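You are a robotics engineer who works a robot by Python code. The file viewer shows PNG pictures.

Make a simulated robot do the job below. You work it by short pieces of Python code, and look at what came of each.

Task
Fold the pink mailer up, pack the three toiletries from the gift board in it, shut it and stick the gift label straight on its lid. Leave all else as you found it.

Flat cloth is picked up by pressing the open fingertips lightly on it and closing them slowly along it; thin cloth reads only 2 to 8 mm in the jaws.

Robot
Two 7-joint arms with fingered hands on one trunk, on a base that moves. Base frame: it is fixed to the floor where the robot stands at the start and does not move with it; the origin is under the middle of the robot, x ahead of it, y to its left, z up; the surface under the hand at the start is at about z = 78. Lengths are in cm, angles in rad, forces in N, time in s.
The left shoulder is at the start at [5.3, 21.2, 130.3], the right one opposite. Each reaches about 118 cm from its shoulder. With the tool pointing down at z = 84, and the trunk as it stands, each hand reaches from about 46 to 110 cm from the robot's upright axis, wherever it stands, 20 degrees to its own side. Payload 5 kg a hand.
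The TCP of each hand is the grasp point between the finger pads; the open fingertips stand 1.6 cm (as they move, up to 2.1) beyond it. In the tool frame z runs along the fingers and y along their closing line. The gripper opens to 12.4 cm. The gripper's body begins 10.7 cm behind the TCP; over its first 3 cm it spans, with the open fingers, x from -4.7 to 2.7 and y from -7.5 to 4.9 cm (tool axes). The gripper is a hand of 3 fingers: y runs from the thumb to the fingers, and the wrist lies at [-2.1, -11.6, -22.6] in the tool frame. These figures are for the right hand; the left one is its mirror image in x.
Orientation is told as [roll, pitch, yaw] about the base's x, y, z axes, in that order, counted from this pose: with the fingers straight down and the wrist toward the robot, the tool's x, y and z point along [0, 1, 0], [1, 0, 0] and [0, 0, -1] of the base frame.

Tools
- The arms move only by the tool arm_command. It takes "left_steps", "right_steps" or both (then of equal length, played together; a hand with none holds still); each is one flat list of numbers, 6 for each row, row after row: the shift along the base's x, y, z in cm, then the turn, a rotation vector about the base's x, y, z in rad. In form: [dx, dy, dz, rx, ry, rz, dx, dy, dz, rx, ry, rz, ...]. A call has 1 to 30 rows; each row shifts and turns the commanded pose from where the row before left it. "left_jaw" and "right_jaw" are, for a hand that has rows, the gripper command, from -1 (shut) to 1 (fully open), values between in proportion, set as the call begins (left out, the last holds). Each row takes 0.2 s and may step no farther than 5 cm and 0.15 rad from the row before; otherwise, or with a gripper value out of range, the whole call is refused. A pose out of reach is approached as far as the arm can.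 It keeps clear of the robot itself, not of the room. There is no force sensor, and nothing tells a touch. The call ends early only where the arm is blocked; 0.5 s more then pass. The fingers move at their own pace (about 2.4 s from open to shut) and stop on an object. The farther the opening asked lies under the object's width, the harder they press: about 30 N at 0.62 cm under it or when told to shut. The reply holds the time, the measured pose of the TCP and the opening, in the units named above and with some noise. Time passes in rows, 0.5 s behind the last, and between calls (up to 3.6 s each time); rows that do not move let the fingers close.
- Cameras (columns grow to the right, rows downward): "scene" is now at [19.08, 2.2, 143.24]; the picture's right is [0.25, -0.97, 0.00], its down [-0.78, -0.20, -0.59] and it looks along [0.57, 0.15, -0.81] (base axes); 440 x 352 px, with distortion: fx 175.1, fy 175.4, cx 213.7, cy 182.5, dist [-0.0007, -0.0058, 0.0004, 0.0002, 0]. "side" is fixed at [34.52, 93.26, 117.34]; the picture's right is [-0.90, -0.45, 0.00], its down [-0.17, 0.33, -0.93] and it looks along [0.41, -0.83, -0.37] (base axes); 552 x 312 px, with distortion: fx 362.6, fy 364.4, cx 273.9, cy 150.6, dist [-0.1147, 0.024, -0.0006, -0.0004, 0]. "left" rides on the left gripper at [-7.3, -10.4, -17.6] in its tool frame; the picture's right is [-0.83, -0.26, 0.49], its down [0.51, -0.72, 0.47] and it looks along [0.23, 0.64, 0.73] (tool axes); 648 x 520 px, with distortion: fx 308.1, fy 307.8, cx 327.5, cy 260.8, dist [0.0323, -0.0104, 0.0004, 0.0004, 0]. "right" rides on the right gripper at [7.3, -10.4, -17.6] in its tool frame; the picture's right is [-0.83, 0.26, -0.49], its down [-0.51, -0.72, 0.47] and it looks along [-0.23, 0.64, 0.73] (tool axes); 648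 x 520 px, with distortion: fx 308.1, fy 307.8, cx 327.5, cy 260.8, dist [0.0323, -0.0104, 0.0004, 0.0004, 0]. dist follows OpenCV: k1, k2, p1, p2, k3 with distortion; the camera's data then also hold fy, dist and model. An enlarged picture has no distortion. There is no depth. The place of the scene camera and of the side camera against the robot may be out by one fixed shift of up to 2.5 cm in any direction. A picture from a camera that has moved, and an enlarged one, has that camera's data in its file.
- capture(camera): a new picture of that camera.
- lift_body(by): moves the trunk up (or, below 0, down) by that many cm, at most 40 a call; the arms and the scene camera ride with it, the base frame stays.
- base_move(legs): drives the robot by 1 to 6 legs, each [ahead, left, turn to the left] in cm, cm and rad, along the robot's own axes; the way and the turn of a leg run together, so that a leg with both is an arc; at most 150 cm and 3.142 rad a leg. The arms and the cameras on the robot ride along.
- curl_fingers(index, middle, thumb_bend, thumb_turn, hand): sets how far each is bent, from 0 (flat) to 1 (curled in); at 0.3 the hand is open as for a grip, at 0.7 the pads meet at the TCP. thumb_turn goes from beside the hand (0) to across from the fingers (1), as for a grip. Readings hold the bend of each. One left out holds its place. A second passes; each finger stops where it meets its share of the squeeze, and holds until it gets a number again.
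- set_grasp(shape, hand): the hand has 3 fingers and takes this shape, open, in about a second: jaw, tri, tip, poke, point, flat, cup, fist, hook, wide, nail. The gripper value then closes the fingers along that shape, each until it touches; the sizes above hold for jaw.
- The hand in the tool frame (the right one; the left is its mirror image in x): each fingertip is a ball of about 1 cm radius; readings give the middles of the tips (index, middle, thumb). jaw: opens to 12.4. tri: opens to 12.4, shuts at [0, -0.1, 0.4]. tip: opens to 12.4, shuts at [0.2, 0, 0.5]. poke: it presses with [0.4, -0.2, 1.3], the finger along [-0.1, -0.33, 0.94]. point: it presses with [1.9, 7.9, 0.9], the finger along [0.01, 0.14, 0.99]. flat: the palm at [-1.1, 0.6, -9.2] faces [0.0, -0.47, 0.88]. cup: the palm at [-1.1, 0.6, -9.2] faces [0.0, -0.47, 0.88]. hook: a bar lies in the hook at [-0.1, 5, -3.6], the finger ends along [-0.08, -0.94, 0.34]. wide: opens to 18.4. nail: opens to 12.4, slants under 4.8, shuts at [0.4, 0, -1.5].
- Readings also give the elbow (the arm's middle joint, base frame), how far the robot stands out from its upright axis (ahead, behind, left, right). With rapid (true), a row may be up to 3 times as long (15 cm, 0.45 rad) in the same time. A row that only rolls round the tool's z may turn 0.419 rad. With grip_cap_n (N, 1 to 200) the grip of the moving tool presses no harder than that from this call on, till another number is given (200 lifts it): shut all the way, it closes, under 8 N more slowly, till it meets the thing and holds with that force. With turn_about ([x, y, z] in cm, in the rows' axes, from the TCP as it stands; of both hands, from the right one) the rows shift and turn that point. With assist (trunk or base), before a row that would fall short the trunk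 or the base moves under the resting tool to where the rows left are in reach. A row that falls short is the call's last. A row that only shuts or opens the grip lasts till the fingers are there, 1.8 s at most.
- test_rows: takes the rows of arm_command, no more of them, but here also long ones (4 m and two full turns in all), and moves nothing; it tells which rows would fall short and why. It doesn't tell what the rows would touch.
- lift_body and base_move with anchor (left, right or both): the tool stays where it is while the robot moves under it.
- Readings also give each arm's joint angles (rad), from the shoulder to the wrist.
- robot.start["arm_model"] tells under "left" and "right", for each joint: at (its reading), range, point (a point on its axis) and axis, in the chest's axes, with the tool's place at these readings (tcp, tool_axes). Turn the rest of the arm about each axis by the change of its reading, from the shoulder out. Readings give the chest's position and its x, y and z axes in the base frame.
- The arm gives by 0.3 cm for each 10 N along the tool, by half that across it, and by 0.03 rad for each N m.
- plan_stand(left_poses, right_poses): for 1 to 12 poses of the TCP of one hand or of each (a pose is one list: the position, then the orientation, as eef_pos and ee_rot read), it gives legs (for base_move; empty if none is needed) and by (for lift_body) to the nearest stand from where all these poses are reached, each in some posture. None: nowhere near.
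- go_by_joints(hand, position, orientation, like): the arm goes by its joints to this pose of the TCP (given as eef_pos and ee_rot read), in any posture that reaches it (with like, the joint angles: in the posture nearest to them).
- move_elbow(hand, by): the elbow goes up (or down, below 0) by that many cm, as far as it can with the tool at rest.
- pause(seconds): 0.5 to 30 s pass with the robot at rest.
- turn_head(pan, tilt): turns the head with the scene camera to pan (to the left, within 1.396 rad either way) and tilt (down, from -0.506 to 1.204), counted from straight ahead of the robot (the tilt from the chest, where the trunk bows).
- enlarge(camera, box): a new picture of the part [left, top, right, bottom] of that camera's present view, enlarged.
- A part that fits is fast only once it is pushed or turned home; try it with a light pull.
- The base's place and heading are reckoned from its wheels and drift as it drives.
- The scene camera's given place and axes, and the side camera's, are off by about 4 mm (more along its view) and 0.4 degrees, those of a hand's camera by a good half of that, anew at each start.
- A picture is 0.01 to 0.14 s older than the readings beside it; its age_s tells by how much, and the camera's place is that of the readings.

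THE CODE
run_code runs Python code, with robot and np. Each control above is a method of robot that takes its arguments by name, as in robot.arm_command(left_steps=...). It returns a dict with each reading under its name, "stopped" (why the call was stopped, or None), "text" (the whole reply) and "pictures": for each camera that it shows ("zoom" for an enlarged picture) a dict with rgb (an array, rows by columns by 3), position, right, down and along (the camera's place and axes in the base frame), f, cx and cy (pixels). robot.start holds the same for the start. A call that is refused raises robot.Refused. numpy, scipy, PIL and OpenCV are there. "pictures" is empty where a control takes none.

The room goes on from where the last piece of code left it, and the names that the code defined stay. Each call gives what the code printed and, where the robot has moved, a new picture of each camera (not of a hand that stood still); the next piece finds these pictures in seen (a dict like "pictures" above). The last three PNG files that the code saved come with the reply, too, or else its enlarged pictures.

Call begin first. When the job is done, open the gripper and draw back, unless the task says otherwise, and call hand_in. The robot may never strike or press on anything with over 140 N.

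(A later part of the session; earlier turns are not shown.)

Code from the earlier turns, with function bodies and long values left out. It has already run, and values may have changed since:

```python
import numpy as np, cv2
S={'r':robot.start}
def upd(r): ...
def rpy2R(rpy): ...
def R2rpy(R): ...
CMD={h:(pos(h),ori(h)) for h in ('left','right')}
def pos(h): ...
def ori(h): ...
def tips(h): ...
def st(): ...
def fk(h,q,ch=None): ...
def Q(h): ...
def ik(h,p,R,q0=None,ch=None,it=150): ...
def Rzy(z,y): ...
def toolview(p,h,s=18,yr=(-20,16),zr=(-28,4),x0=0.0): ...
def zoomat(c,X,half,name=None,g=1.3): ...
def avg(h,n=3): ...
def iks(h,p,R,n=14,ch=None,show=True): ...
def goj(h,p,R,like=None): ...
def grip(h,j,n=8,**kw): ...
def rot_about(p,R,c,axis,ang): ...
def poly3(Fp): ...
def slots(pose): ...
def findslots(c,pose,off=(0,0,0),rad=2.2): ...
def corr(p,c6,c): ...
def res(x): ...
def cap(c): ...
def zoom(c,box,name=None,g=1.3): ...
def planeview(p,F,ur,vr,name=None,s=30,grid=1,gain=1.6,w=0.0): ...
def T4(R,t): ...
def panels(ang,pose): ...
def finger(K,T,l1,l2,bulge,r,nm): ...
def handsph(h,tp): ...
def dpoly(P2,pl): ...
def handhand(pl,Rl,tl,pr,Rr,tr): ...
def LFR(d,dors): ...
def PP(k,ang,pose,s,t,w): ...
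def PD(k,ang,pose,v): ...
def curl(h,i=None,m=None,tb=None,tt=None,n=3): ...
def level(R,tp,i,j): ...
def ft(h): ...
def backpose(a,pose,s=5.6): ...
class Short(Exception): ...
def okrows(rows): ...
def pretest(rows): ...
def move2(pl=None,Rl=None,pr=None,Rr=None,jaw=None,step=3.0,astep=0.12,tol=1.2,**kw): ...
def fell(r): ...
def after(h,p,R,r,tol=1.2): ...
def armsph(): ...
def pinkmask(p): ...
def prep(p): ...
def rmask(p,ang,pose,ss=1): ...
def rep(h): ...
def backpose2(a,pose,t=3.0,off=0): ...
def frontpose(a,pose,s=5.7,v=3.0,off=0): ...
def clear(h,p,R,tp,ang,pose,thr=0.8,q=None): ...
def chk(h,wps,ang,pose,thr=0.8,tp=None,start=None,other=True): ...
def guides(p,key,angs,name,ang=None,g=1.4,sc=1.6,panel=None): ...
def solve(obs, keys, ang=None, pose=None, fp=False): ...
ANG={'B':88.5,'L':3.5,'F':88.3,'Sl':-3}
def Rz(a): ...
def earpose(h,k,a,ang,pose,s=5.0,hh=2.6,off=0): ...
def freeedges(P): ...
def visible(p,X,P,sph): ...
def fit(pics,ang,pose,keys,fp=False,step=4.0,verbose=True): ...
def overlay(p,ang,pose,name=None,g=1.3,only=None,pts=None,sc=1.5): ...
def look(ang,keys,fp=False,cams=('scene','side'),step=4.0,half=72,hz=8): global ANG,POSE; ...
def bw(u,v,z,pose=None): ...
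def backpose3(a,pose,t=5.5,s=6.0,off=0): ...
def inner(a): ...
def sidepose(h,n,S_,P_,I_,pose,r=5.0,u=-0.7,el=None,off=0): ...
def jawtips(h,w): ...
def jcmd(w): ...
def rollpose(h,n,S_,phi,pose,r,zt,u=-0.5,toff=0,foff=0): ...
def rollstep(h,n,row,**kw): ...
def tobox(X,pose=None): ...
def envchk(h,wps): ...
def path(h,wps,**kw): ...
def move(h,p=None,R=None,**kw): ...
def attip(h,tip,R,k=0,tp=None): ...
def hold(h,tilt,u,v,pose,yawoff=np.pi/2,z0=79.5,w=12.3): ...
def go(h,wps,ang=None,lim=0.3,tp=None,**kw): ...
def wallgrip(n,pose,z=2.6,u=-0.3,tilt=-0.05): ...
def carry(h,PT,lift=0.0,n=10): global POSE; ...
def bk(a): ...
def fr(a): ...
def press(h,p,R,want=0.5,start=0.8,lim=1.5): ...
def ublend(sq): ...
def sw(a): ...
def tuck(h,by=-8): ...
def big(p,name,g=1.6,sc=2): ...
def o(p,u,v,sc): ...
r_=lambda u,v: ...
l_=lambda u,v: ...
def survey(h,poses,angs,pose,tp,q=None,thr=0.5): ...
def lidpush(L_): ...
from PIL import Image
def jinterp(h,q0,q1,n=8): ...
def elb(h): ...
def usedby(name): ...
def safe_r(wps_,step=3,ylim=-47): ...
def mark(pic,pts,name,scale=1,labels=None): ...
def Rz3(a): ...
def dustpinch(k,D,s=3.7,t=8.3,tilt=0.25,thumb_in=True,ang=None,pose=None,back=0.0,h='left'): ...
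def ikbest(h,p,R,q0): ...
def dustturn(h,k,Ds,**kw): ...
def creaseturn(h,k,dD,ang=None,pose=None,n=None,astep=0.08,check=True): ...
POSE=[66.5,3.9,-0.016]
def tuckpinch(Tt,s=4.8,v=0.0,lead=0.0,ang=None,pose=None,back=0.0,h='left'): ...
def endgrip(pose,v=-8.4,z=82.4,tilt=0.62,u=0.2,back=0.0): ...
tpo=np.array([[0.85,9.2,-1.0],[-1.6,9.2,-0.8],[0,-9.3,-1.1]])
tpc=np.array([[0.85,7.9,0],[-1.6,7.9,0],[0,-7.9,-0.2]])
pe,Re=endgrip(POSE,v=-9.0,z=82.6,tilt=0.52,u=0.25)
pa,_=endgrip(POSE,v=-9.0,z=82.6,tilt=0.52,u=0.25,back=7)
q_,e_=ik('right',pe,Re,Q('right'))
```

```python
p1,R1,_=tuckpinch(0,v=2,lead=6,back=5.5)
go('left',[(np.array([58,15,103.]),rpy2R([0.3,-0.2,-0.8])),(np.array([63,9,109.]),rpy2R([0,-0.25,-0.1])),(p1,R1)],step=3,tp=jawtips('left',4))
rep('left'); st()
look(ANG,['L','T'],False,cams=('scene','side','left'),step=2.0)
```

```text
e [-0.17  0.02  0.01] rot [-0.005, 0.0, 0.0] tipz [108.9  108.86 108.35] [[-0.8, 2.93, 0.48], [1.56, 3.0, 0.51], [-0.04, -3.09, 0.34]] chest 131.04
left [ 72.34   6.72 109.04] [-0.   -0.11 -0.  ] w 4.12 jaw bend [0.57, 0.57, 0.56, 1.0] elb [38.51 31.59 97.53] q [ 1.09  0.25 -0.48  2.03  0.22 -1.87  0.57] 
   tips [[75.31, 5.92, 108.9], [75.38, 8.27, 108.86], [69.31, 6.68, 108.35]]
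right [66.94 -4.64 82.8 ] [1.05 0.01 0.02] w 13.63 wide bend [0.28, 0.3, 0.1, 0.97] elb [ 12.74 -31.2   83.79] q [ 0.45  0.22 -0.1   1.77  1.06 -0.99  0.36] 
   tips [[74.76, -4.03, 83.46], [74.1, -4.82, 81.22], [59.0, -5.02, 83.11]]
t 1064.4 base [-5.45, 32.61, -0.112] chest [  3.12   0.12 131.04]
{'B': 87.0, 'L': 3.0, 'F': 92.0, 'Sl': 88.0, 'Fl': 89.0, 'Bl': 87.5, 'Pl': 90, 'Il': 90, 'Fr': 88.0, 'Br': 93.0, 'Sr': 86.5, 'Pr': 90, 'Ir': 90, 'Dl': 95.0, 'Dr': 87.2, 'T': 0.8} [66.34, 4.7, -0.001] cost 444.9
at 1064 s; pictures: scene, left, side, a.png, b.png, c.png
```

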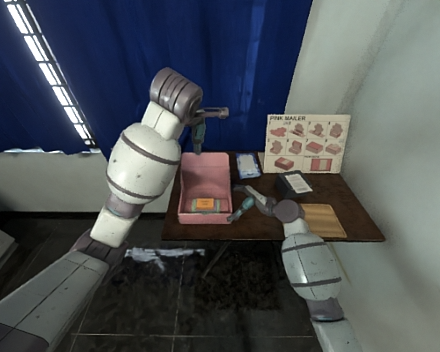

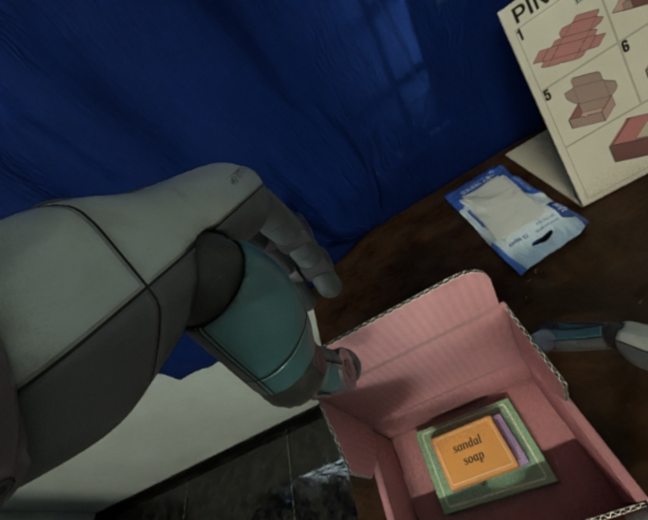

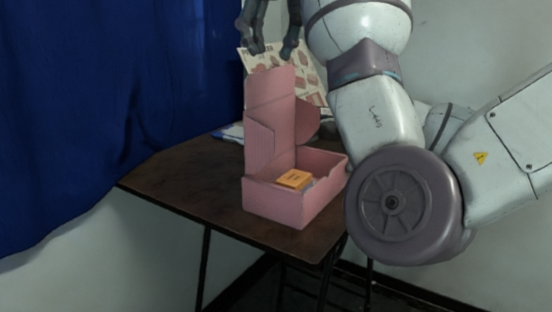

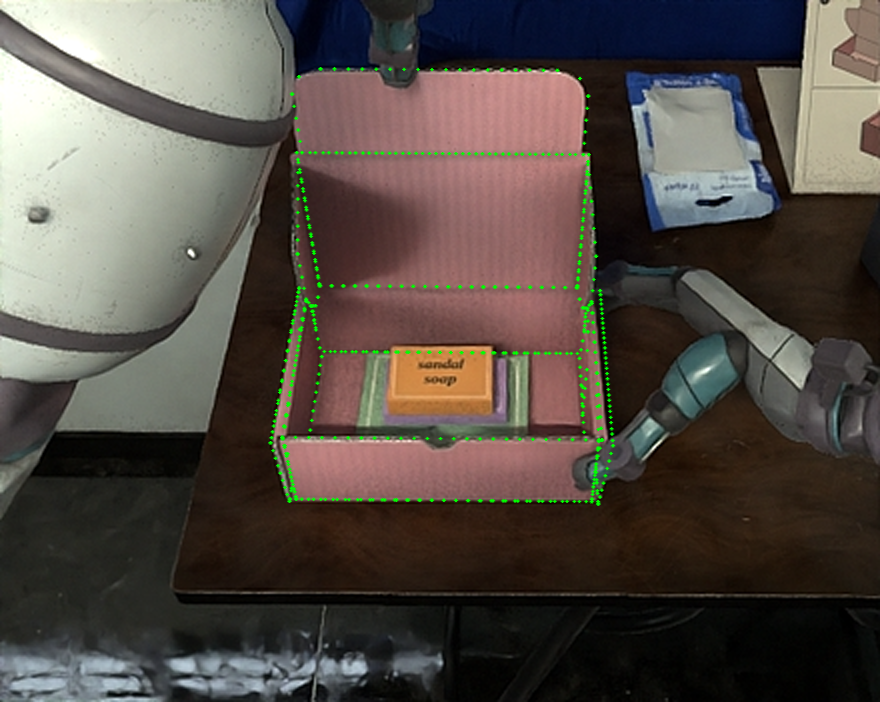

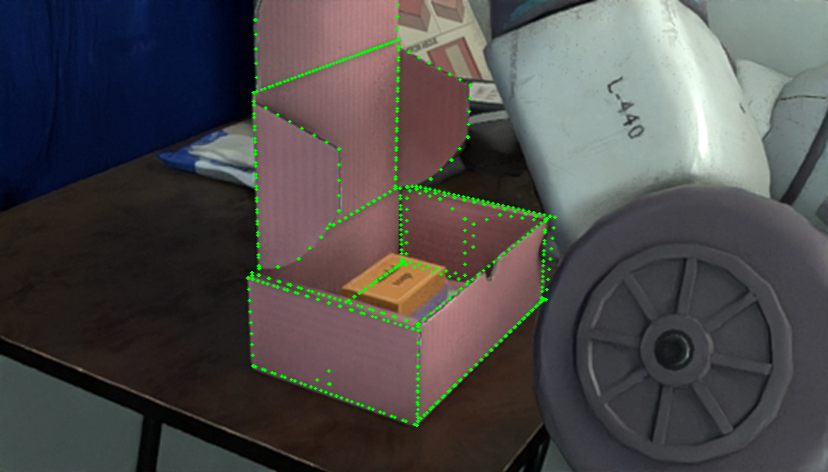

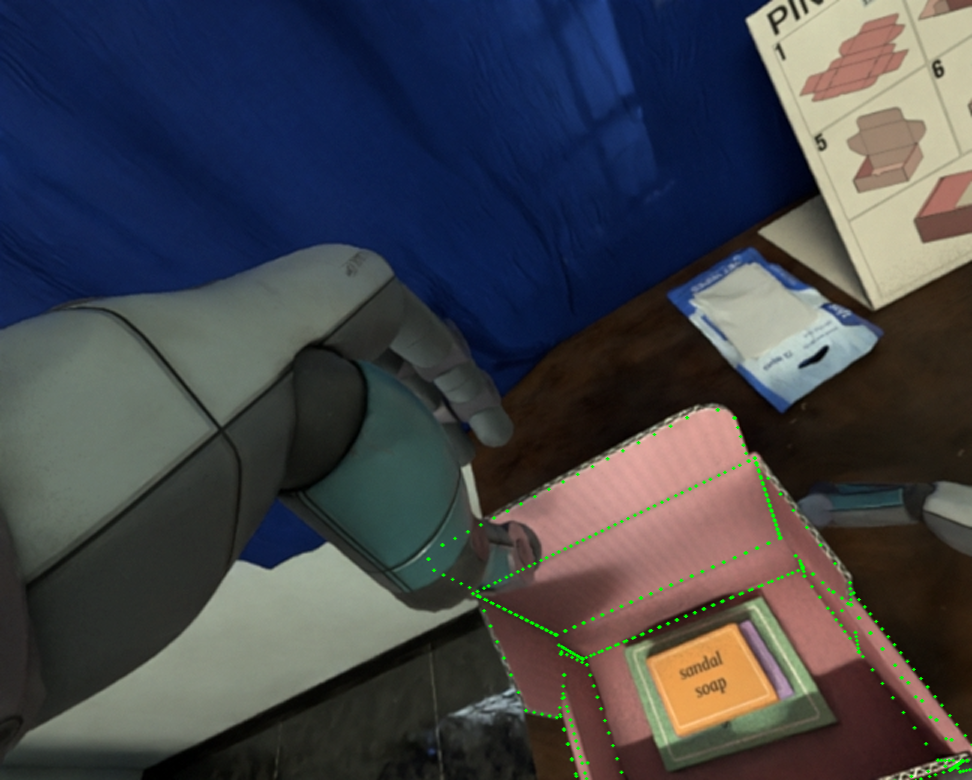

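```python
tuck('left',8)
ANG['T']=0
A0=dict(ANG); PS0=list(POSE)
p2,R2,_=tuckpinch(0,v=2,lead=6,ang=A0,pose=PS0)
move('left',p2,R2,step=1.5); rep('left')
grip('left',-1,8,grip_cap_n=25); rep('left'); print(S['r']['left_gripper_width'])
def tuckturn(Ts,leadf):
    wps_=[tuckpinch(T_,v=2,lead=leadf(T_),ang=A0,pose=PS0)[:2] for T_ in Ts]
    hh=[handhand(w_[0],w_[1],jawtips('left',0.3),pos('right'),ori('right'),tpc) for w_ in wps_]
    print('hand-hand',min(hh,key=lambda t:t[2]))
    path('left',wps_,step=1.0,astep=0.07); rep('left'); ANG['T']=Ts[-1]
tuckturn(np.arange(5,51,5),lambda T_:6+min(T_,20)*0.2)
look(ANG,['L','T','B'],True,cams=('scene','side'),step=3.0)
st()
```

```text
elbow [ 40.56  41.34 104.78] [ 1.26  0.47 -0.74  2.03  0.45 -1.78  0.86]
  e [-0.1  -0.04 -0.09] rot [-0.001, -0.0, 0.005] tipz [103.31 103.29 102.82] [[-0.8, 2.93, 0.48], [1.56, 3.0, 0.51], [-0.04, -3.09, 0.34]] chest 131.01
  e [-0.16  0.02 -0.29] rot [-0.002, 0.001, 0.002] tipz [102.9  102.8  102.89] [[-1.02, 0.47, 0.43], [1.48, 0.53, 0.53], [-0.12, -1.25, 0.26]] chest 131.01
0.0
hand-hand ('cam', 'cam', np.float64(14.0))
err left [-0.22  0.02  0.42]
  e [-0.22  0.02  0.42] rot [-0.006, 0.003, -0.005] tipz [102.43 102.37 100.98] [[-0.98, 0.66, 0.39], [1.74, 0.62, 0.41], [0.01, -1.15, 0.16]] chest 131.01
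{'B': 91.5, 'L': 0.4, 'F': 92.0, 'Sl': 88.0, 'Fl': 89.0, 'Bl': 87.5, 'Pl': 90, 'Il': 90, 'Fr': 88.0, 'Br': 93.0, 'Sr': 86.5, 'Pr': 90, 'Ir': 90, 'Dl': 95.0, 'Dr': 87.2, 'T': np.float64(45.1)} [66.46, 4.82, -0.012] cost 136.3
left [ 69.05   6.72 102.05] [-0.01 -1.04  0.  ] w 0.0 jaw bend [0.71, 0.71, 0.68, 1.0] elb [23.55 47.6  94.81] q [ 0.8   0.64 -0.96  2.18 -0.84 -1.12  1.35] 
   tips [[69.72, 5.74, 102.43], [69.73, 8.46, 102.37], [68.61, 6.73, 100.98]]
right [66.92 -4.58 82.99] [1.05 0.   0.02] w 13.75 wide bend [0.29, 0.3, 0.12, 0.97] elb [ 13.03 -31.05  83.9 ] q [ 0.45  0.22 -0.1   1.78  1.06 -0.98  0.36] 
   tips [[74.58, -4.05, 83.65], [74.08, -4.78, 81.32], [58.97, -4.9, 83.15]]
t 1074.8 base [-5.45, 32.61, -0.112] chest [  3.12   0.11 131.01]
at 1075 s; pictures: scene, left, side, a.png, b.png
```

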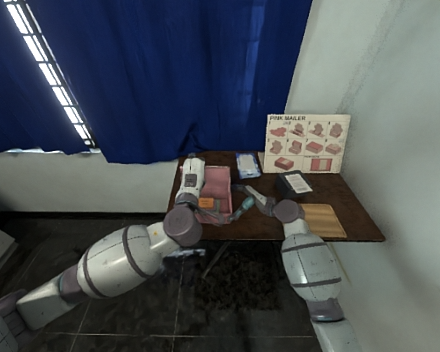

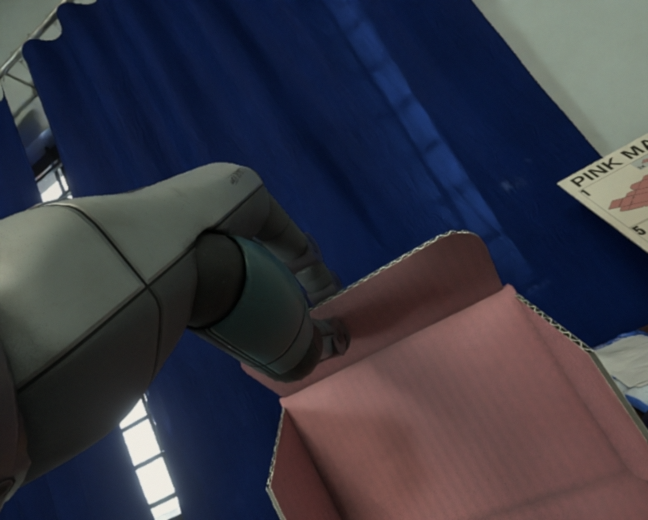

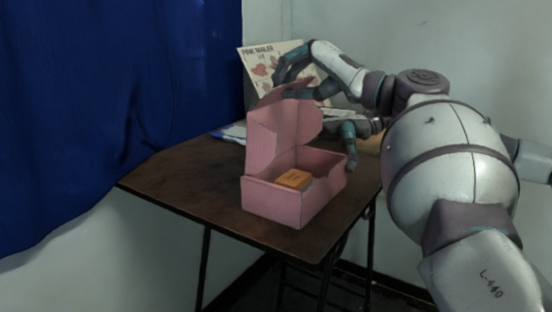

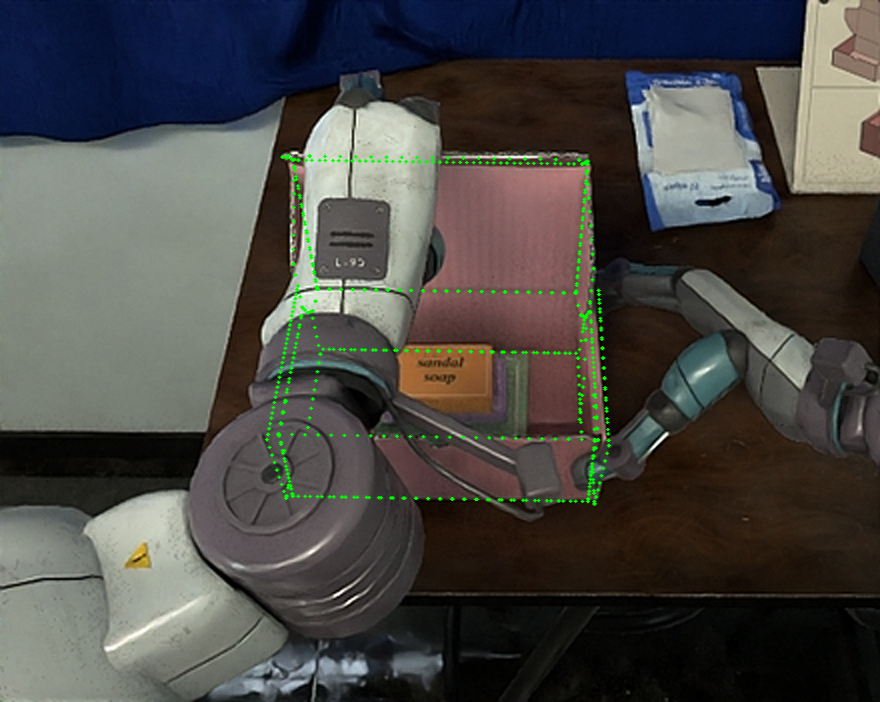

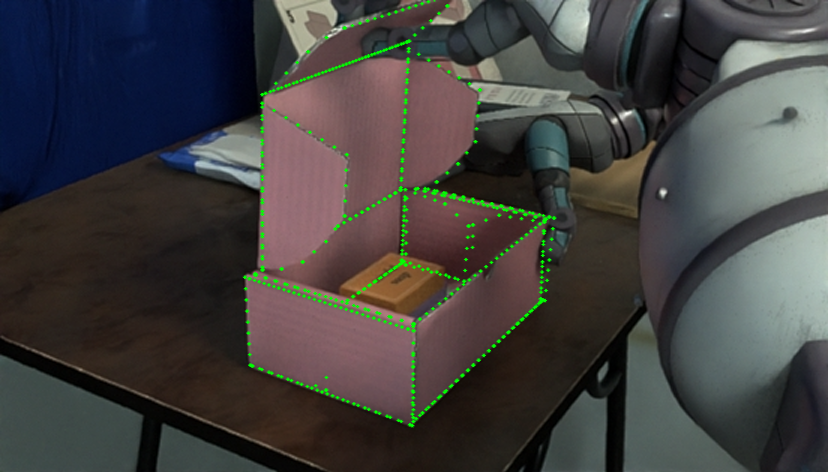

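```python
tuckturn(np.arange(55,81,5),lambda T_:10-(T_-50)*0.27)
look(ANG,['L','T'],False,cams=('scene','side'),step=3.0)
Image.open('b.png').save('c.png')
tuckturn(np.arange(85,101,5),lambda T_:10-(T_-50)*0.27)
look(ANG,['L','T'],False,cams=('scene','side'),step=3.0)
st()
```

```text
hand-hand ('cam', 'thb_tip', np.float64(10.5))
err left [-0.31 -0.19  0.16]
  e [-0.31 -0.19  0.16] rot [0.007, -0.005, -0.008] tipz [99.93 99.89 98.21] [[-0.71, 0.61, 0.4], [1.9, 0.55, 0.35], [0.01, -1.14, 0.3]] chest 131.01
{'B': 91.5, 'L': -1.1, 'F': 92.0, 'Sl': 88.0, 'Fl': 89.0, 'Bl': 87.5, 'Pl': 90, 'Il': 90, 'Fr': 88.0, 'Br': 93.0, 'Sr': 86.5, 'Pr': 90, 'Ir': 90, 'Dl': 95.0, 'Dr': 87.2, 'T': np.float64(80.0)} [66.46, 4.82, -0.012] cost 175.4
hand-hand ('cam', 'thb_tip', np.float64(5.7))
  e [-0.15 -0.01  0.05] rot [0.005, -0.006, -0.006] tipz [98.04 98.09 96.39] [[-0.74, 0.5, 0.44], [1.9, 0.55, 0.35], [0.01, -1.14, 0.3]] chest 131.02
{'B': 91.5, 'L': -1.9, 'F': 92.0, 'Sl': 88.0, 'Fl': 89.0, 'Bl': 87.5, 'Pl': 90, 'Il': 90, 'Fr': 88.0, 'Br': 93.0, 'Sr': 86.5, 'Pr': 90, 'Ir': 90, 'Dl': 95.0, 'Dr': 87.2, 'T': np.float64(105.2)} [66.46, 4.82, -0.012] cost 197.8
left [68.02  6.68 97.49] [ 3.1  -1.45 -3.11] w 0.0 jaw bend [0.71, 0.71, 0.68, 1.0] elb [21.68 44.38 91.79] q [ 0.73  0.56 -1.08  1.76 -1.87 -1.25  2.08] 
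   tips [[68.39, 5.94, 98.04], [68.31, 8.58, 98.09], [68.45, 6.7, 96.39]]
right [66.94 -4.56 82.96] [1.05 0.01 0.02] w 13.82 wide bend [0.29, 0.3, 0.08, 0.97] elb [ 12.44 -31.06  84.03] q [ 0.45  0.21 -0.1   1.78  1.05 -0.98  0.36] 
   tips [[74.6, -4.05, 83.6], [74.14, -4.76, 81.37], [59.07, -5.03, 83.16]]
t 1077.8 base [-5.45, 32.6, -0.112] chest [  3.14   0.08 131.02]
at 1078 s; pictures: scene, left, side, c.png, a.png, b.png
```

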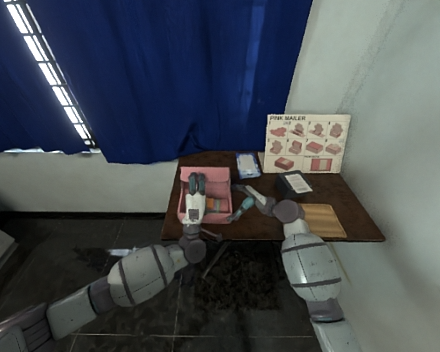

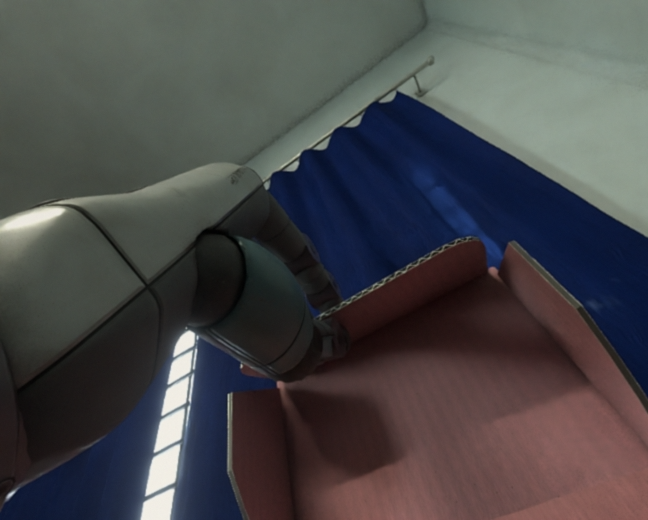

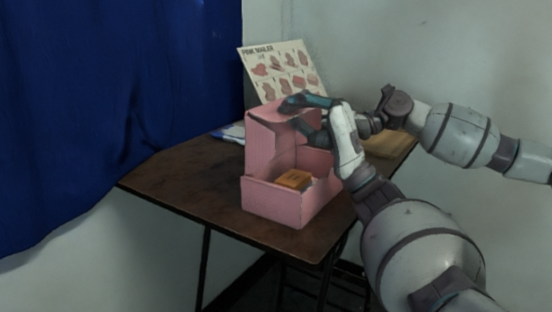

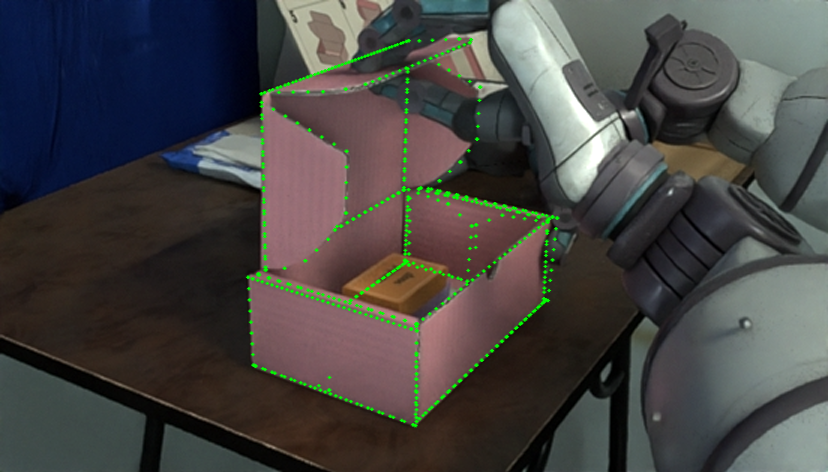

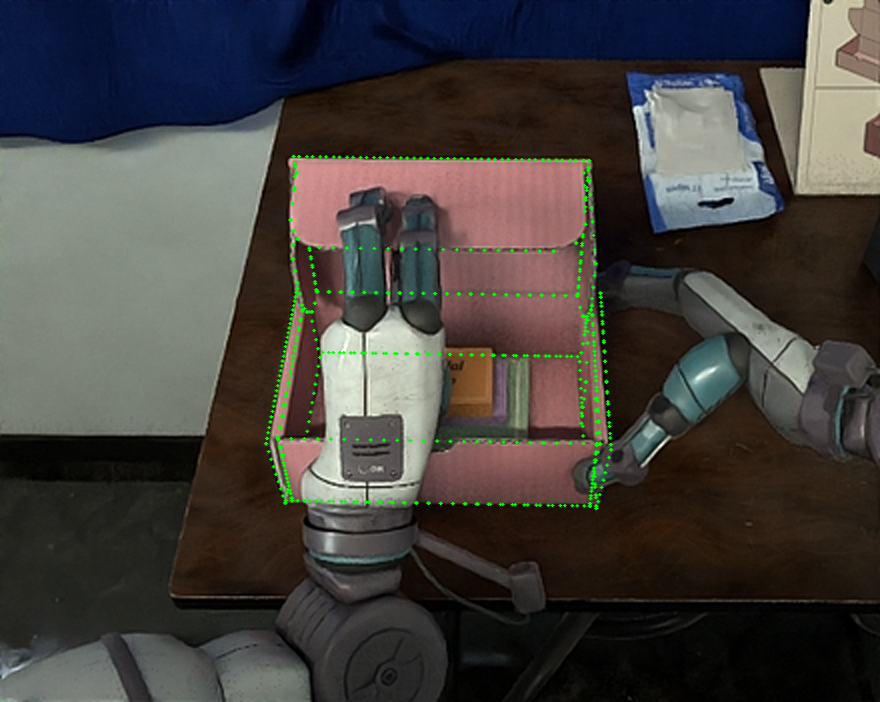

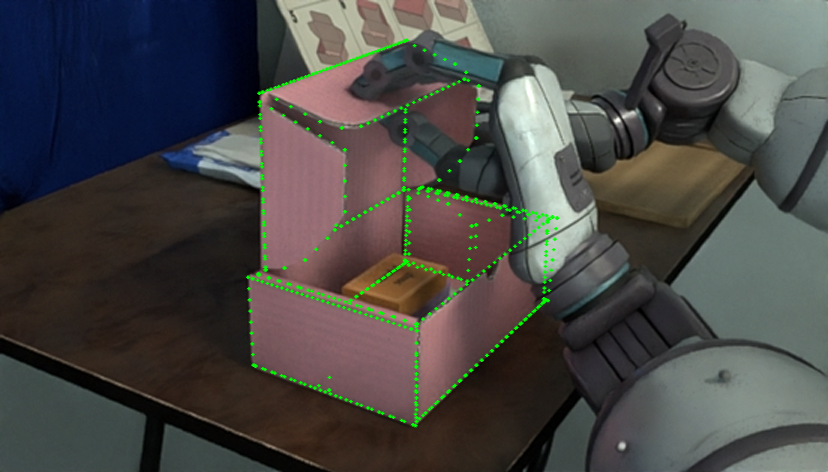

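```python
tuckturn(np.arange(95,66,-5),lambda T_:10-(T_-50)*0.27-(100-T_)*0.1)
grip('left',jcmd(5),6); rep('left')
p_,R_=CMD['left'][0].copy(),CMD['left'][1].copy()
go('left',[(p_-R_[:,2]*6,R_)],step=1.5,tp=jawtips('left',5),lim=-0.3)
go('left',[(np.array([60,12,108.]),rpy2R([0,-0.7,-0.1]))],step=3,tp=jawtips('left',5))
look(ANG,['L','T','B'],True,cams=('scene','side'),step=3.0)
st()
```

```text
hand-hand ('cam', 'thb_tip', np.float64(6.9))
  e [-0.04 -0.11 -0.02] rot [-0.004, -0.002, -0.002] tipz [100.34 100.39  98.71] [[-0.94, 0.41, 0.43], [1.49, 0.51, 0.53], [0.02, -1.36, 0.25]] chest 131.07
  e [-0.   -0.11 -0.03] rot [-0.005, -0.001, -0.001] tipz [103.12 103.14  96.62] [[-0.79, 3.36, 0.47], [1.58, 3.41, 0.5], [0.01, -3.55, 0.25]] chest 131.07
TEST: left hand would fall short: row 5 (row 5: joint 4 at its end (1 is at the shoulder); short by 1.2 cm and 0.07 rad; the last pose is in reach with the trunk moved by 5.0 cm; with assist the robot looks for a place from which the rows are in reach)
left fingertips at the last pose, as now bent (base frame): [[58.1, 36.4, 109.8], [58.6, 38.7, 109.8], [52.9, 38.3, 105.4]]
Traceback (most recent call last):
  File "code71", line 6, in go
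    return path(h,wps,**kw)
  File "code67", line 21, in path
    envchk(h,wps); return _path(h,wps,**kw)
                          ~~~~~^^^^^^^^^^^^
  File "code36", line 15, in path
    if pre: pretest({h:rows if len(rows)<=30 else coarse})
            ~~~~~~~^^^^^^^^^^^^^^^^^^^^^^^^^^^^^^^^^^^^^^^
  File "code35", line 19, in pretest
    if not t.startswith('every row is in reach'): print('TEST:',t); raise Short()
                                                                    ^^^^^^^^^^^^^
Short
at 1085 s; pictures: scene, left, side
```

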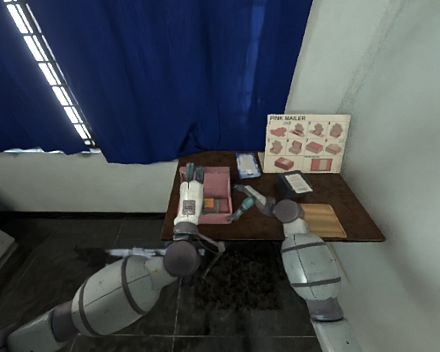

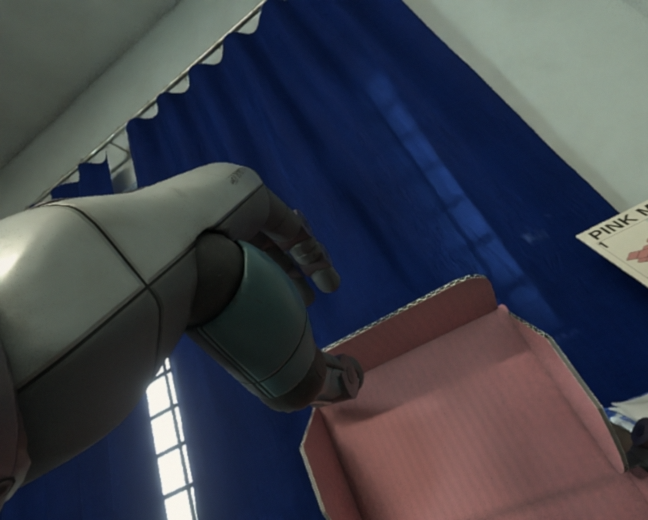

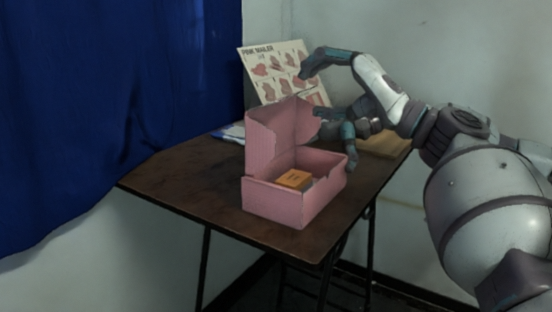

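```python
look(ANG,['L','T','B','Dl','Dr'],True,cams=('scene','side','left'),step=2.0)
st()
```

```text
{'B': 92.0, 'L': -3.6, 'F': 92.0, 'Sl': 88.0, 'Fl': 89.0, 'Bl': 87.5, 'Pl': 90, 'Il': 90, 'Fr': 88.0, 'Br': 93.0, 'Sr': 86.5, 'Pr': 90, 'Ir': 90, 'Dl': 96.5, 'Dr': 88.2, 'T': np.float64(69.0)} [66.46, 4.82, -0.01] cost 191.5
left [ 62.62   6.65 101.83] [-0.02 -1.25  0.01] w 4.91 jaw bend [0.54, 0.54, 0.55, 1.0] elb [17.37 47.58 92.16] q [ 0.63  0.65 -0.97  2.22 -1.25 -1.09  1.52] 
   tips [[64.12, 5.87, 104.88], [64.17, 8.24, 104.9], [61.74, 6.64, 98.38]]
right [66.98 -4.61 82.89] [1.05 0.01 0.02] w 13.83 wide bend [0.29, 0.3, 0.08, 0.97] elb [ 12.64 -31.18  83.86] q [ 0.45  0.22 -0.1   1.77  1.06 -0.98  0.36] 
   tips [[74.64, -4.07, 83.53], [74.17, -4.78, 81.3], [59.08, -4.98, 83.15]]
t 1085.0 base [-5.45, 32.6, -0.112] chest [  3.18   0.09 131.06]
at 1085 s; pictures: a.png, b.png, c.png
```

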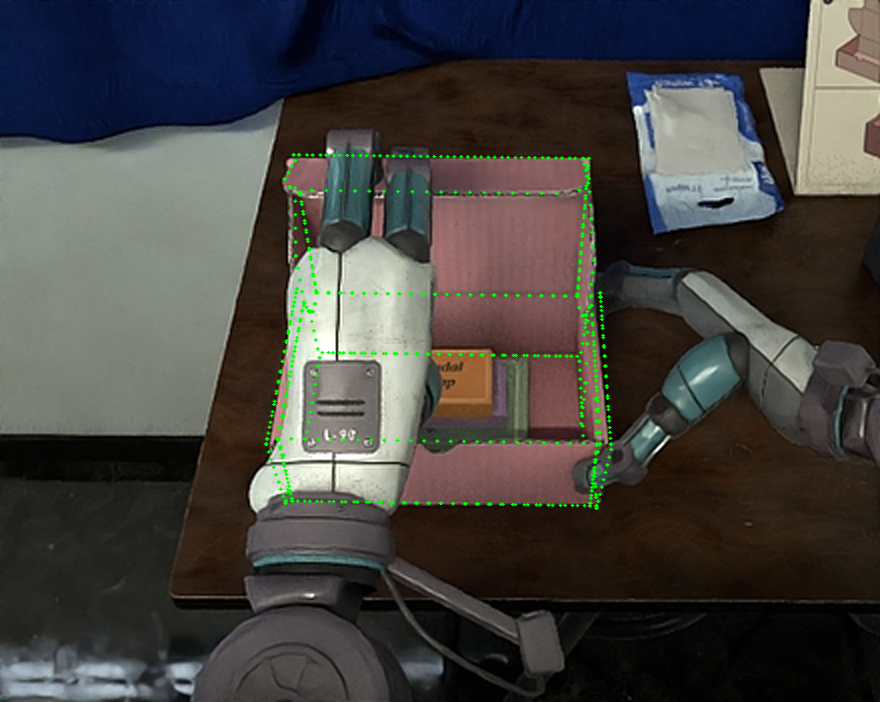

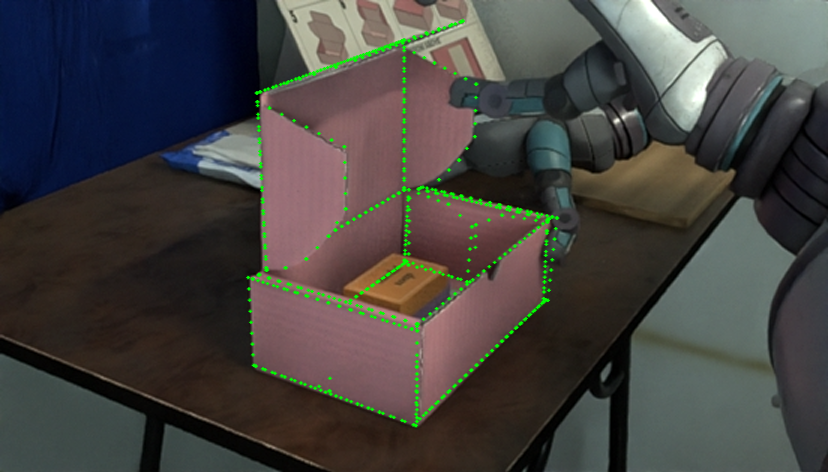

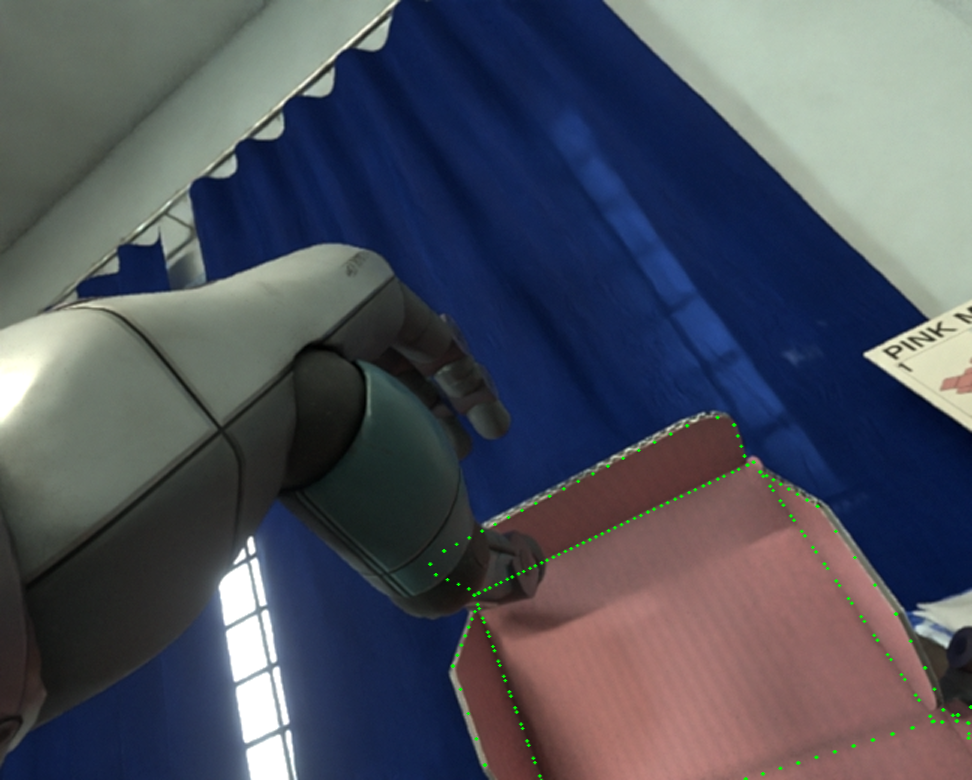

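```python
grip('right',0.57,5); rep('right'); print(S['r']['right_gripper_width'])
grip('left',1.0,5)
tpo12=jawtips('left',12.4); print(tpo12)
go('left',[(np.array([62,6,108.]),rpy2R([0,-1.0,0])),(np.array([66,4,111.]),rpy2R([0,-0.5,0])),(np.array([68,2,108.]),rpy2R([0,-0.1,0]))],step=2.5,tp=tpo12)
ANG.update({'B':89,'L':-1,'F':89})
look(ANG,['L','T','B','F'],True,cams=('scene','side','left'),step=2.0)
st()
```

```text
e [-0.24  0.25  0.28] rot [0.001, 0.007, 0.001] tipz [83.57 81.39 83.17] [[0.8, 7.81, -0.11], [-1.46, 7.45, 0.34], [0.0, -8.34, -0.47]] chest 131.06
14.27
[[-0.85  7.2   0.45]
 [ 1.55  7.2   0.48]
 [-0.   -7.2   0.3 ]]
{'B': 89, 'L': 1.0, 'F': 92.0, 'Sl': 88.0, 'Fl': 89.0, 'Bl': 87.5, 'Pl': 90, 'Il': 90, 'Fr': 88.0, 'Br': 93.0, 'Sr': 86.5, 'Pr': 90, 'Ir': 90, 'Dl': 96.5, 'Dr': 88.2, 'T': np.float64(67.5)} [66.46, 4.82, 0.0] cost 381.7
left [ 67.93   1.69 108.06] [-0.  -0.1 -0. ] w 11.88 jaw bend [0.3, 0.3, 0.33, 0.97] elb [39.33 32.83 98.92] q [ 1.14  0.29 -0.65  2.1   0.27 -1.93  0.76] 
   tips [[75.02, 0.73, 108.33], [75.02, 3.25, 108.28], [60.8, 1.66, 107.22]]
right [66.96 -4.6  82.88] [1.05 0.01 0.02] w 14.2 wide bend [0.29, 0.29, 0.01, 0.99] elb [ 12.64 -31.18  83.86] q [ 0.45  0.22 -0.1   1.78  1.06 -0.99  0.36] 
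   tips [[74.64, -4.06, 83.48], [74.41, -4.86, 81.36], [58.94, -5.32, 82.85]]
t 1092.6 base [-5.44, 32.6, -0.112] chest [  3.21   0.06 130.99]
at 1093 s; pictures: scene, right, left, side, a.png, b.png, c.png
```

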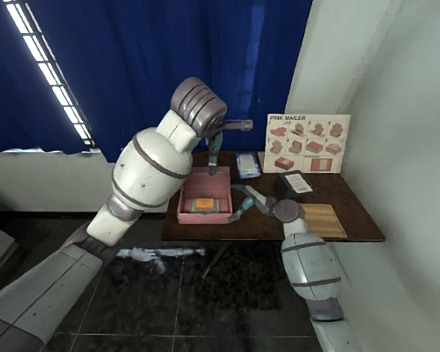

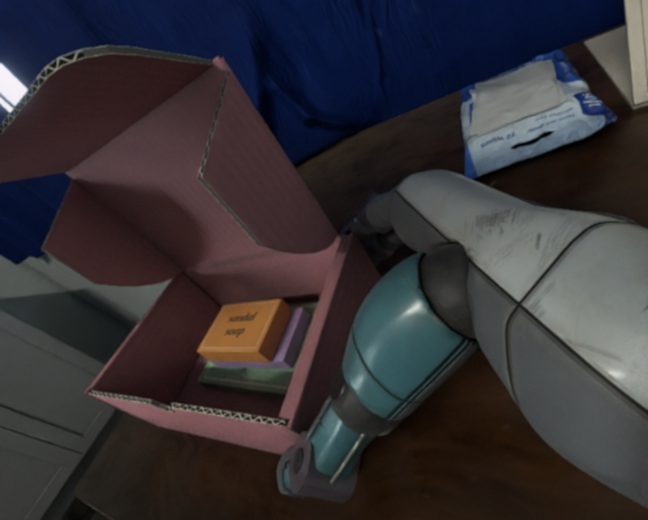

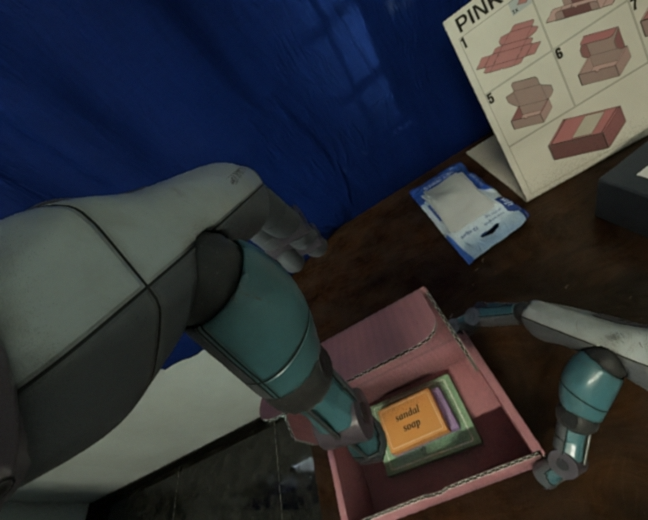

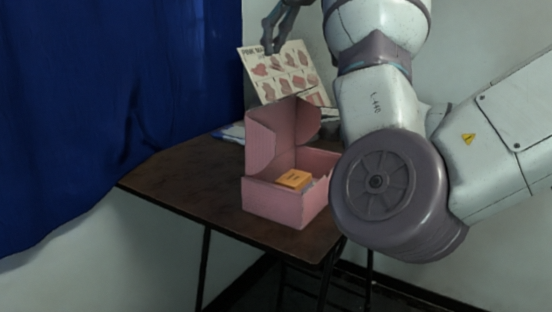

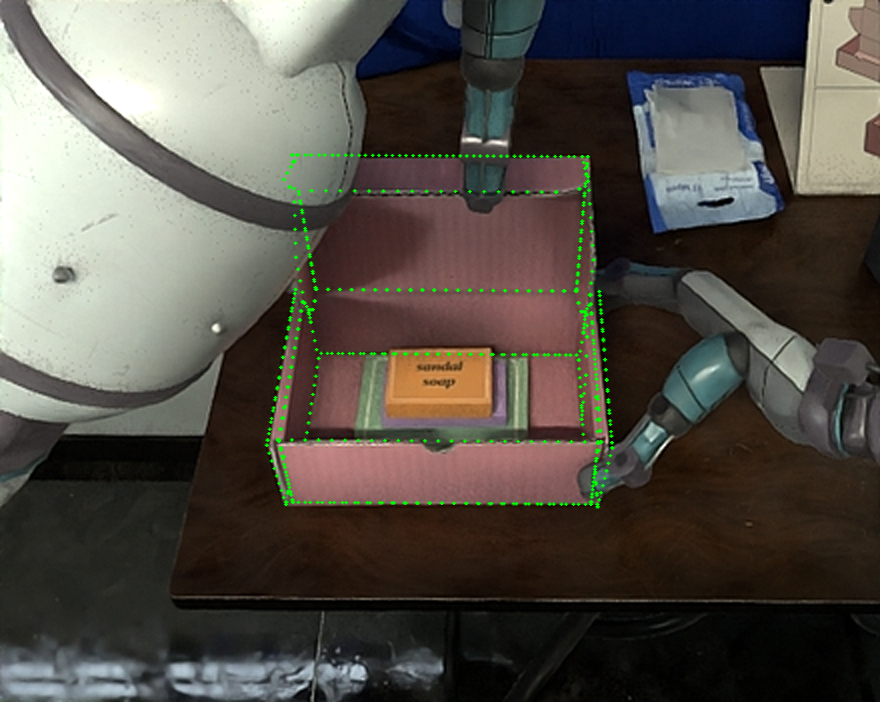

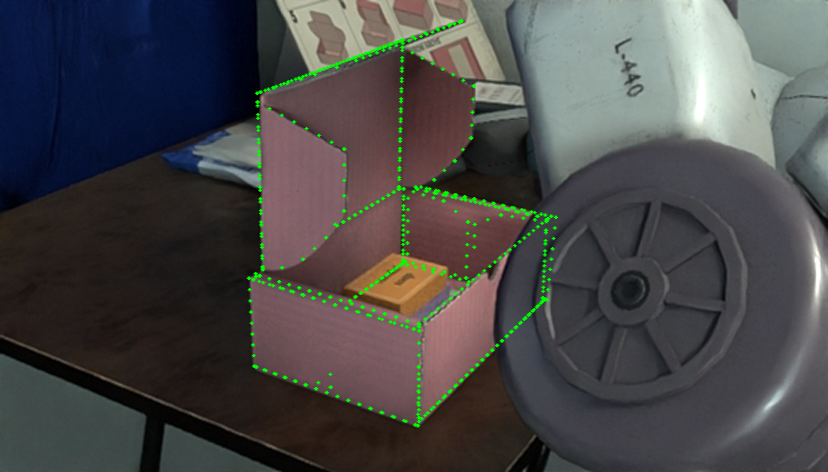

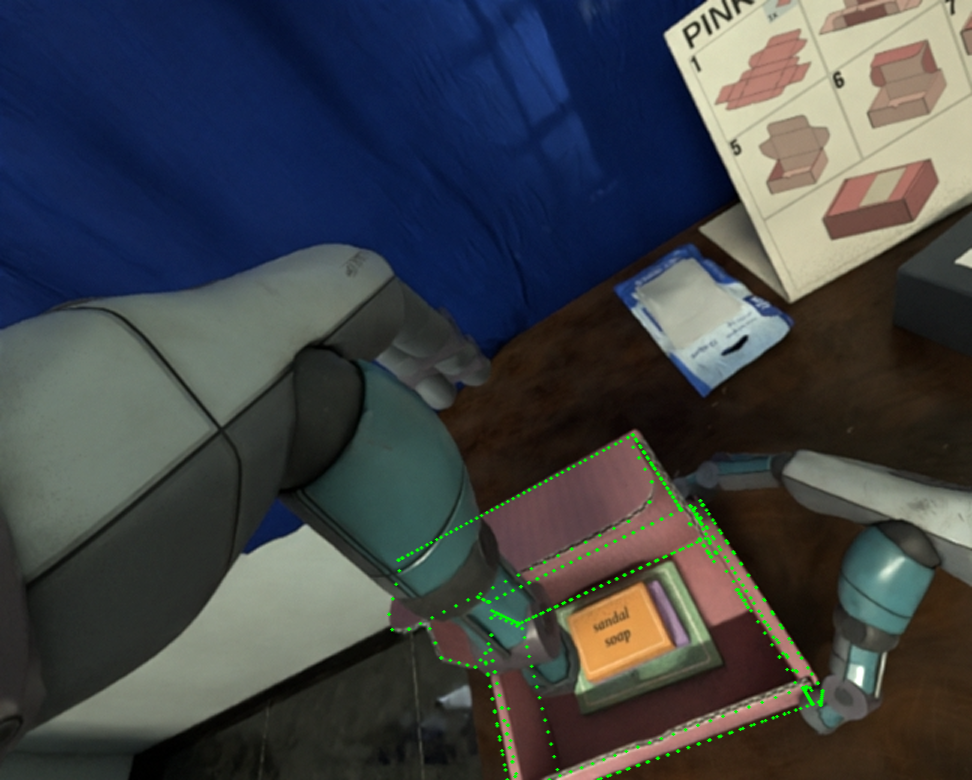

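```python
ANG['T']=68.0
VC=-2.5
def lidang(phi,Tt=None):
    a=dict(ANG); a['L']=180-phi-a['B']
    if Tt is not None: a['T']=Tt
    return a
def pullpose(phi,r=10.8,pitch=0.0,half=7.1,gap=0.0,v=VC):
    a=lidang(phi)
    ball=PP('L',a,POSE,r,v,-1.15-gap)
    R=Rz3(POSE[2])@rpy2R([0,pitch,0])
    return ball-R@np.array([0.35,half,0.45]),R,a
def closepose(phi,Tt,half=4.0,s=4.0,v=VC,fgap=0.0):
    a=lidang(phi,Tt)
    th=PP('T',a,POSE,s,v,-1.15)
    rs=np.linspace(0,12.9,400); bl=np.array([PP('L',a,POSE,r_,v,-1.15-fgap) for r_ in (0,12.9)])
    B_=bl[0]+(bl[1]-bl[0])*(rs/12.9)[:,None]
    i=np.argmin(abs(np.linalg.norm(B_-th,axis=1)-2*half)); fb=B_[i]
    y=(fb-th)/np.linalg.norm(fb-th); xx=np.array([-np.sin(POSE[2]),np.cos(POSE[2]),0]); z=np.cross(xx,y)
    R=np.column_stack([xx,y,z])
    return (fb+th)/2-z*0.38,R,a,rs[i]
q_=Q('left')
def show(tag,p_,R_,a_,w_):
    global q_
    q_,e_=ik('left',p_,R_,q_)
    c_=clear('left',p_,R_,jawtips('left',w_),a_,POSE,thr=0.6,q=q_)
    print(tag,np.round(p_,1),np.round(R2rpy(R_),2),'e',round(e_,2),np.round(q_,2),c_,handhand(p_,R_,jawtips('left',w_),pos('right'),ori('right'),tpc))
for phi in (90,75,60,45):
    p_,R_,a_=pullpose(phi); show(phi,p_,R_,a_,12.2)
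for phi,T_ in ((44,68),(43,80),(42,95),(40,108),(32,108),(24,108)):
    p_,R_,a_,r_1=closepose(phi,T_); show((phi,T_,round(r_1,1)),p_,R_,a_,6); print('     tip',np.round(tobox(PP('T',a_,POSE,6.75,0,-0.15)),2),'wall',np.round(tobox(PP('F',a_,POSE,7.2,0,0.15)),2))
```

```text
90 [67.3  2.  96.7] [0. 0. 0.] e 0.0 [ 1.    0.32 -0.7   2.03  0.24 -1.8   0.78] idx_dist/T -0.7; idx_dist/L -0.7; idx_tip/L 0.0; mid_tip/L 0.1; mid_dist/L 0.1; mid_dist/T 0.2; ('idx_tip', 'idx_dist', np.float64(11.4))
75 [64.4  2.  96.6] [0. 0. 0.] e 0.0 [ 0.96  0.33 -0.7   2.1   0.23 -1.84  0.8 ] idx_dist/L -0.1; idx_dist/T -0.1; mid_tip/L 0.0; idx_tip/L 0.0; mid_dist/L 0.4; ('idx_tip', 'idx_dist', np.float64(11.6))
60 [61.7  2.  95.8] [0. 0. 0.] e 0.0 [ 0.93  0.34 -0.72  2.16  0.21 -1.86  0.82] mid_tip/L 0.0; idx_tip/L 0.0; idx_dist/L 0.2; idx_dist/T 0.4; ('idx_tip', 'idx_dist', np.float64(11.8))
45 [59.3  2.  94.3] [0. 0. 0.] e 0.0 [ 0.88  0.36 -0.74  2.21  0.18 -1.86  0.84] mid_tip/L 0.0; idx_tip/L 0.1; idx_dist/L 0.4; ('idx_tip', 'thb_dist', np.float64(11.6))
(44, 68, np.float64(8.8)) [63.8  2.3 93.5] [-0.    0.18  0.  ] e 0.0 [ 0.96  0.31 -0.67  2.01  0.34 -1.9   0.78] mid_tip/L -0.0; idx_tip/L -0.0; thb_tip/T 0.1; ('idx_tip', 'idx_dist', np.float64(10.4))
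     tip [-8.76 -0.   13.63] wall [-6.22  0.    7.19]
(43, 80, np.float64(8.4)) [63.9  2.3 92.7] [-0.    0.09  0.  ] e 0.0 [ 0.93  0.33 -0.7   2.05  0.27 -1.83  0.79] mid_tip/L -0.0; idx_tip/L -0.0; thb_tip/T 0.1; ('idx_tip', 'idx_dist', np.float64(10.1))
     tip [-8.17 -0.   12.13] wall [-6.22  0.    7.19]
(42, 95, np.float64(7.7)) [64.3  2.3 91.9] [-0.    0.02  0.  ] e 0.0 [ 0.91  0.35 -0.72  2.07  0.21 -1.76  0.8 ] mid_tip/L -0.0; idx_tip/L 0.0; thb_tip/T 0.1; ('thb_tip', 'thb_tip', np.float64(9.3))
     tip [-7.02  0.   10.61] wall [-6.22  0.    7.19]
(40, 108, np.float64(6.8)) [64.7  2.3 90.9] [ 0.   -0.03  0.  ] e 0.0 [ 0.89  0.37 -0.74  2.07  0.16 -1.7   0.82] mid_tip/L -0.0; idx_tip/L 0.0; thb_tip/T 0.1; thb_dist/T 0.6; ('thb_tip', 'thb_tip', np.float64(8.6))
     tip [-5.8   0.    9.37] wall [-6.22  0.    7.19]
(32, 108, np.float64(6.8)) [64.1  2.3 89.7] [ 0.   -0.17  0.  ] e 0.0 [ 0.82  0.41 -0.79  2.12  0.02 -1.59  0.86] mid_tip/L -0.0; idx_tip/L 0.0; thb_tip/T 0.1; thb_dist/T 0.6; ('thb_tip', 'thb_tip', np.float64(7.3))
     tip [-5.97  0.    7.6 ] wall [-6.22  0.    7.19]
(24, 108, np.float64(6.8)) [63.6  2.3 88.4] [ 0.   -0.31  0.  ] e 0.0 [ 0.75  0.44 -0.83  2.15 -0.15 -1.46  0.92] mid_tip/L -0.0; idx_tip/L 0.0; thb_tip/T 0.1; thb_tip/F 0.5; thb_dist/T 0.6; ('thb_tip', 'thb_tip', np.float64(6.3))
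     tip [-5.89  0.    5.83] wall [-6.22  0.    7.19]
at 1093 s; pictures: none, as the robot has not moved
```

```python
p_,R_,_=pullpose(90,gap=2.0,r=11.0)
path('left',[(p_+np.array([0,0,7.]),R_),(p_,R_)],step=1.5); rep('left')
path('left',[pullpose(ph_,r=11.0)[:2] for ph_ in (90,85,80,75,70,65)],step=0.7); rep('left')
ANG.update(lidang(65))
look(ANG,['L','T','B'],True,cams=('scene','side','right'),step=2.0)
```

```text
e [-0.07 -0.13 -0.04] rot [-0.003, -0.002, 0.001] tipz [96.43 96.38 96.69] [[-0.95, 7.09, 0.43], [1.57, 7.08, 0.47], [-0.04, -7.17, 0.14]] chest 131.03
  e [-0.   -0.07 -0.  ] rot [-0.003, -0.005, -0.001] tipz [95.83 95.86 96.15] [[-0.81, 6.81, 0.54], [1.59, 7.26, 0.5], [-0.04, -7.17, 0.14]] chest 131.03
{'B': 94.0, 'L': 20.5, 'F': 92.0, 'Sl': 88.0, 'Fl': 89.0, 'Bl': 87.5, 'Pl': 90, 'Il': 90, 'Fr': 88.0, 'Br': 93.0, 'Sr': 86.5, 'Pr': 90, 'Ir': 90, 'Dl': 96.5, 'Dr': 88.2, 'T': 67.2} [66.1, 4.86, 0.04] cost 321.3
at 1099 s; pictures: scene, left, side, a.png, b.png, c.png
```

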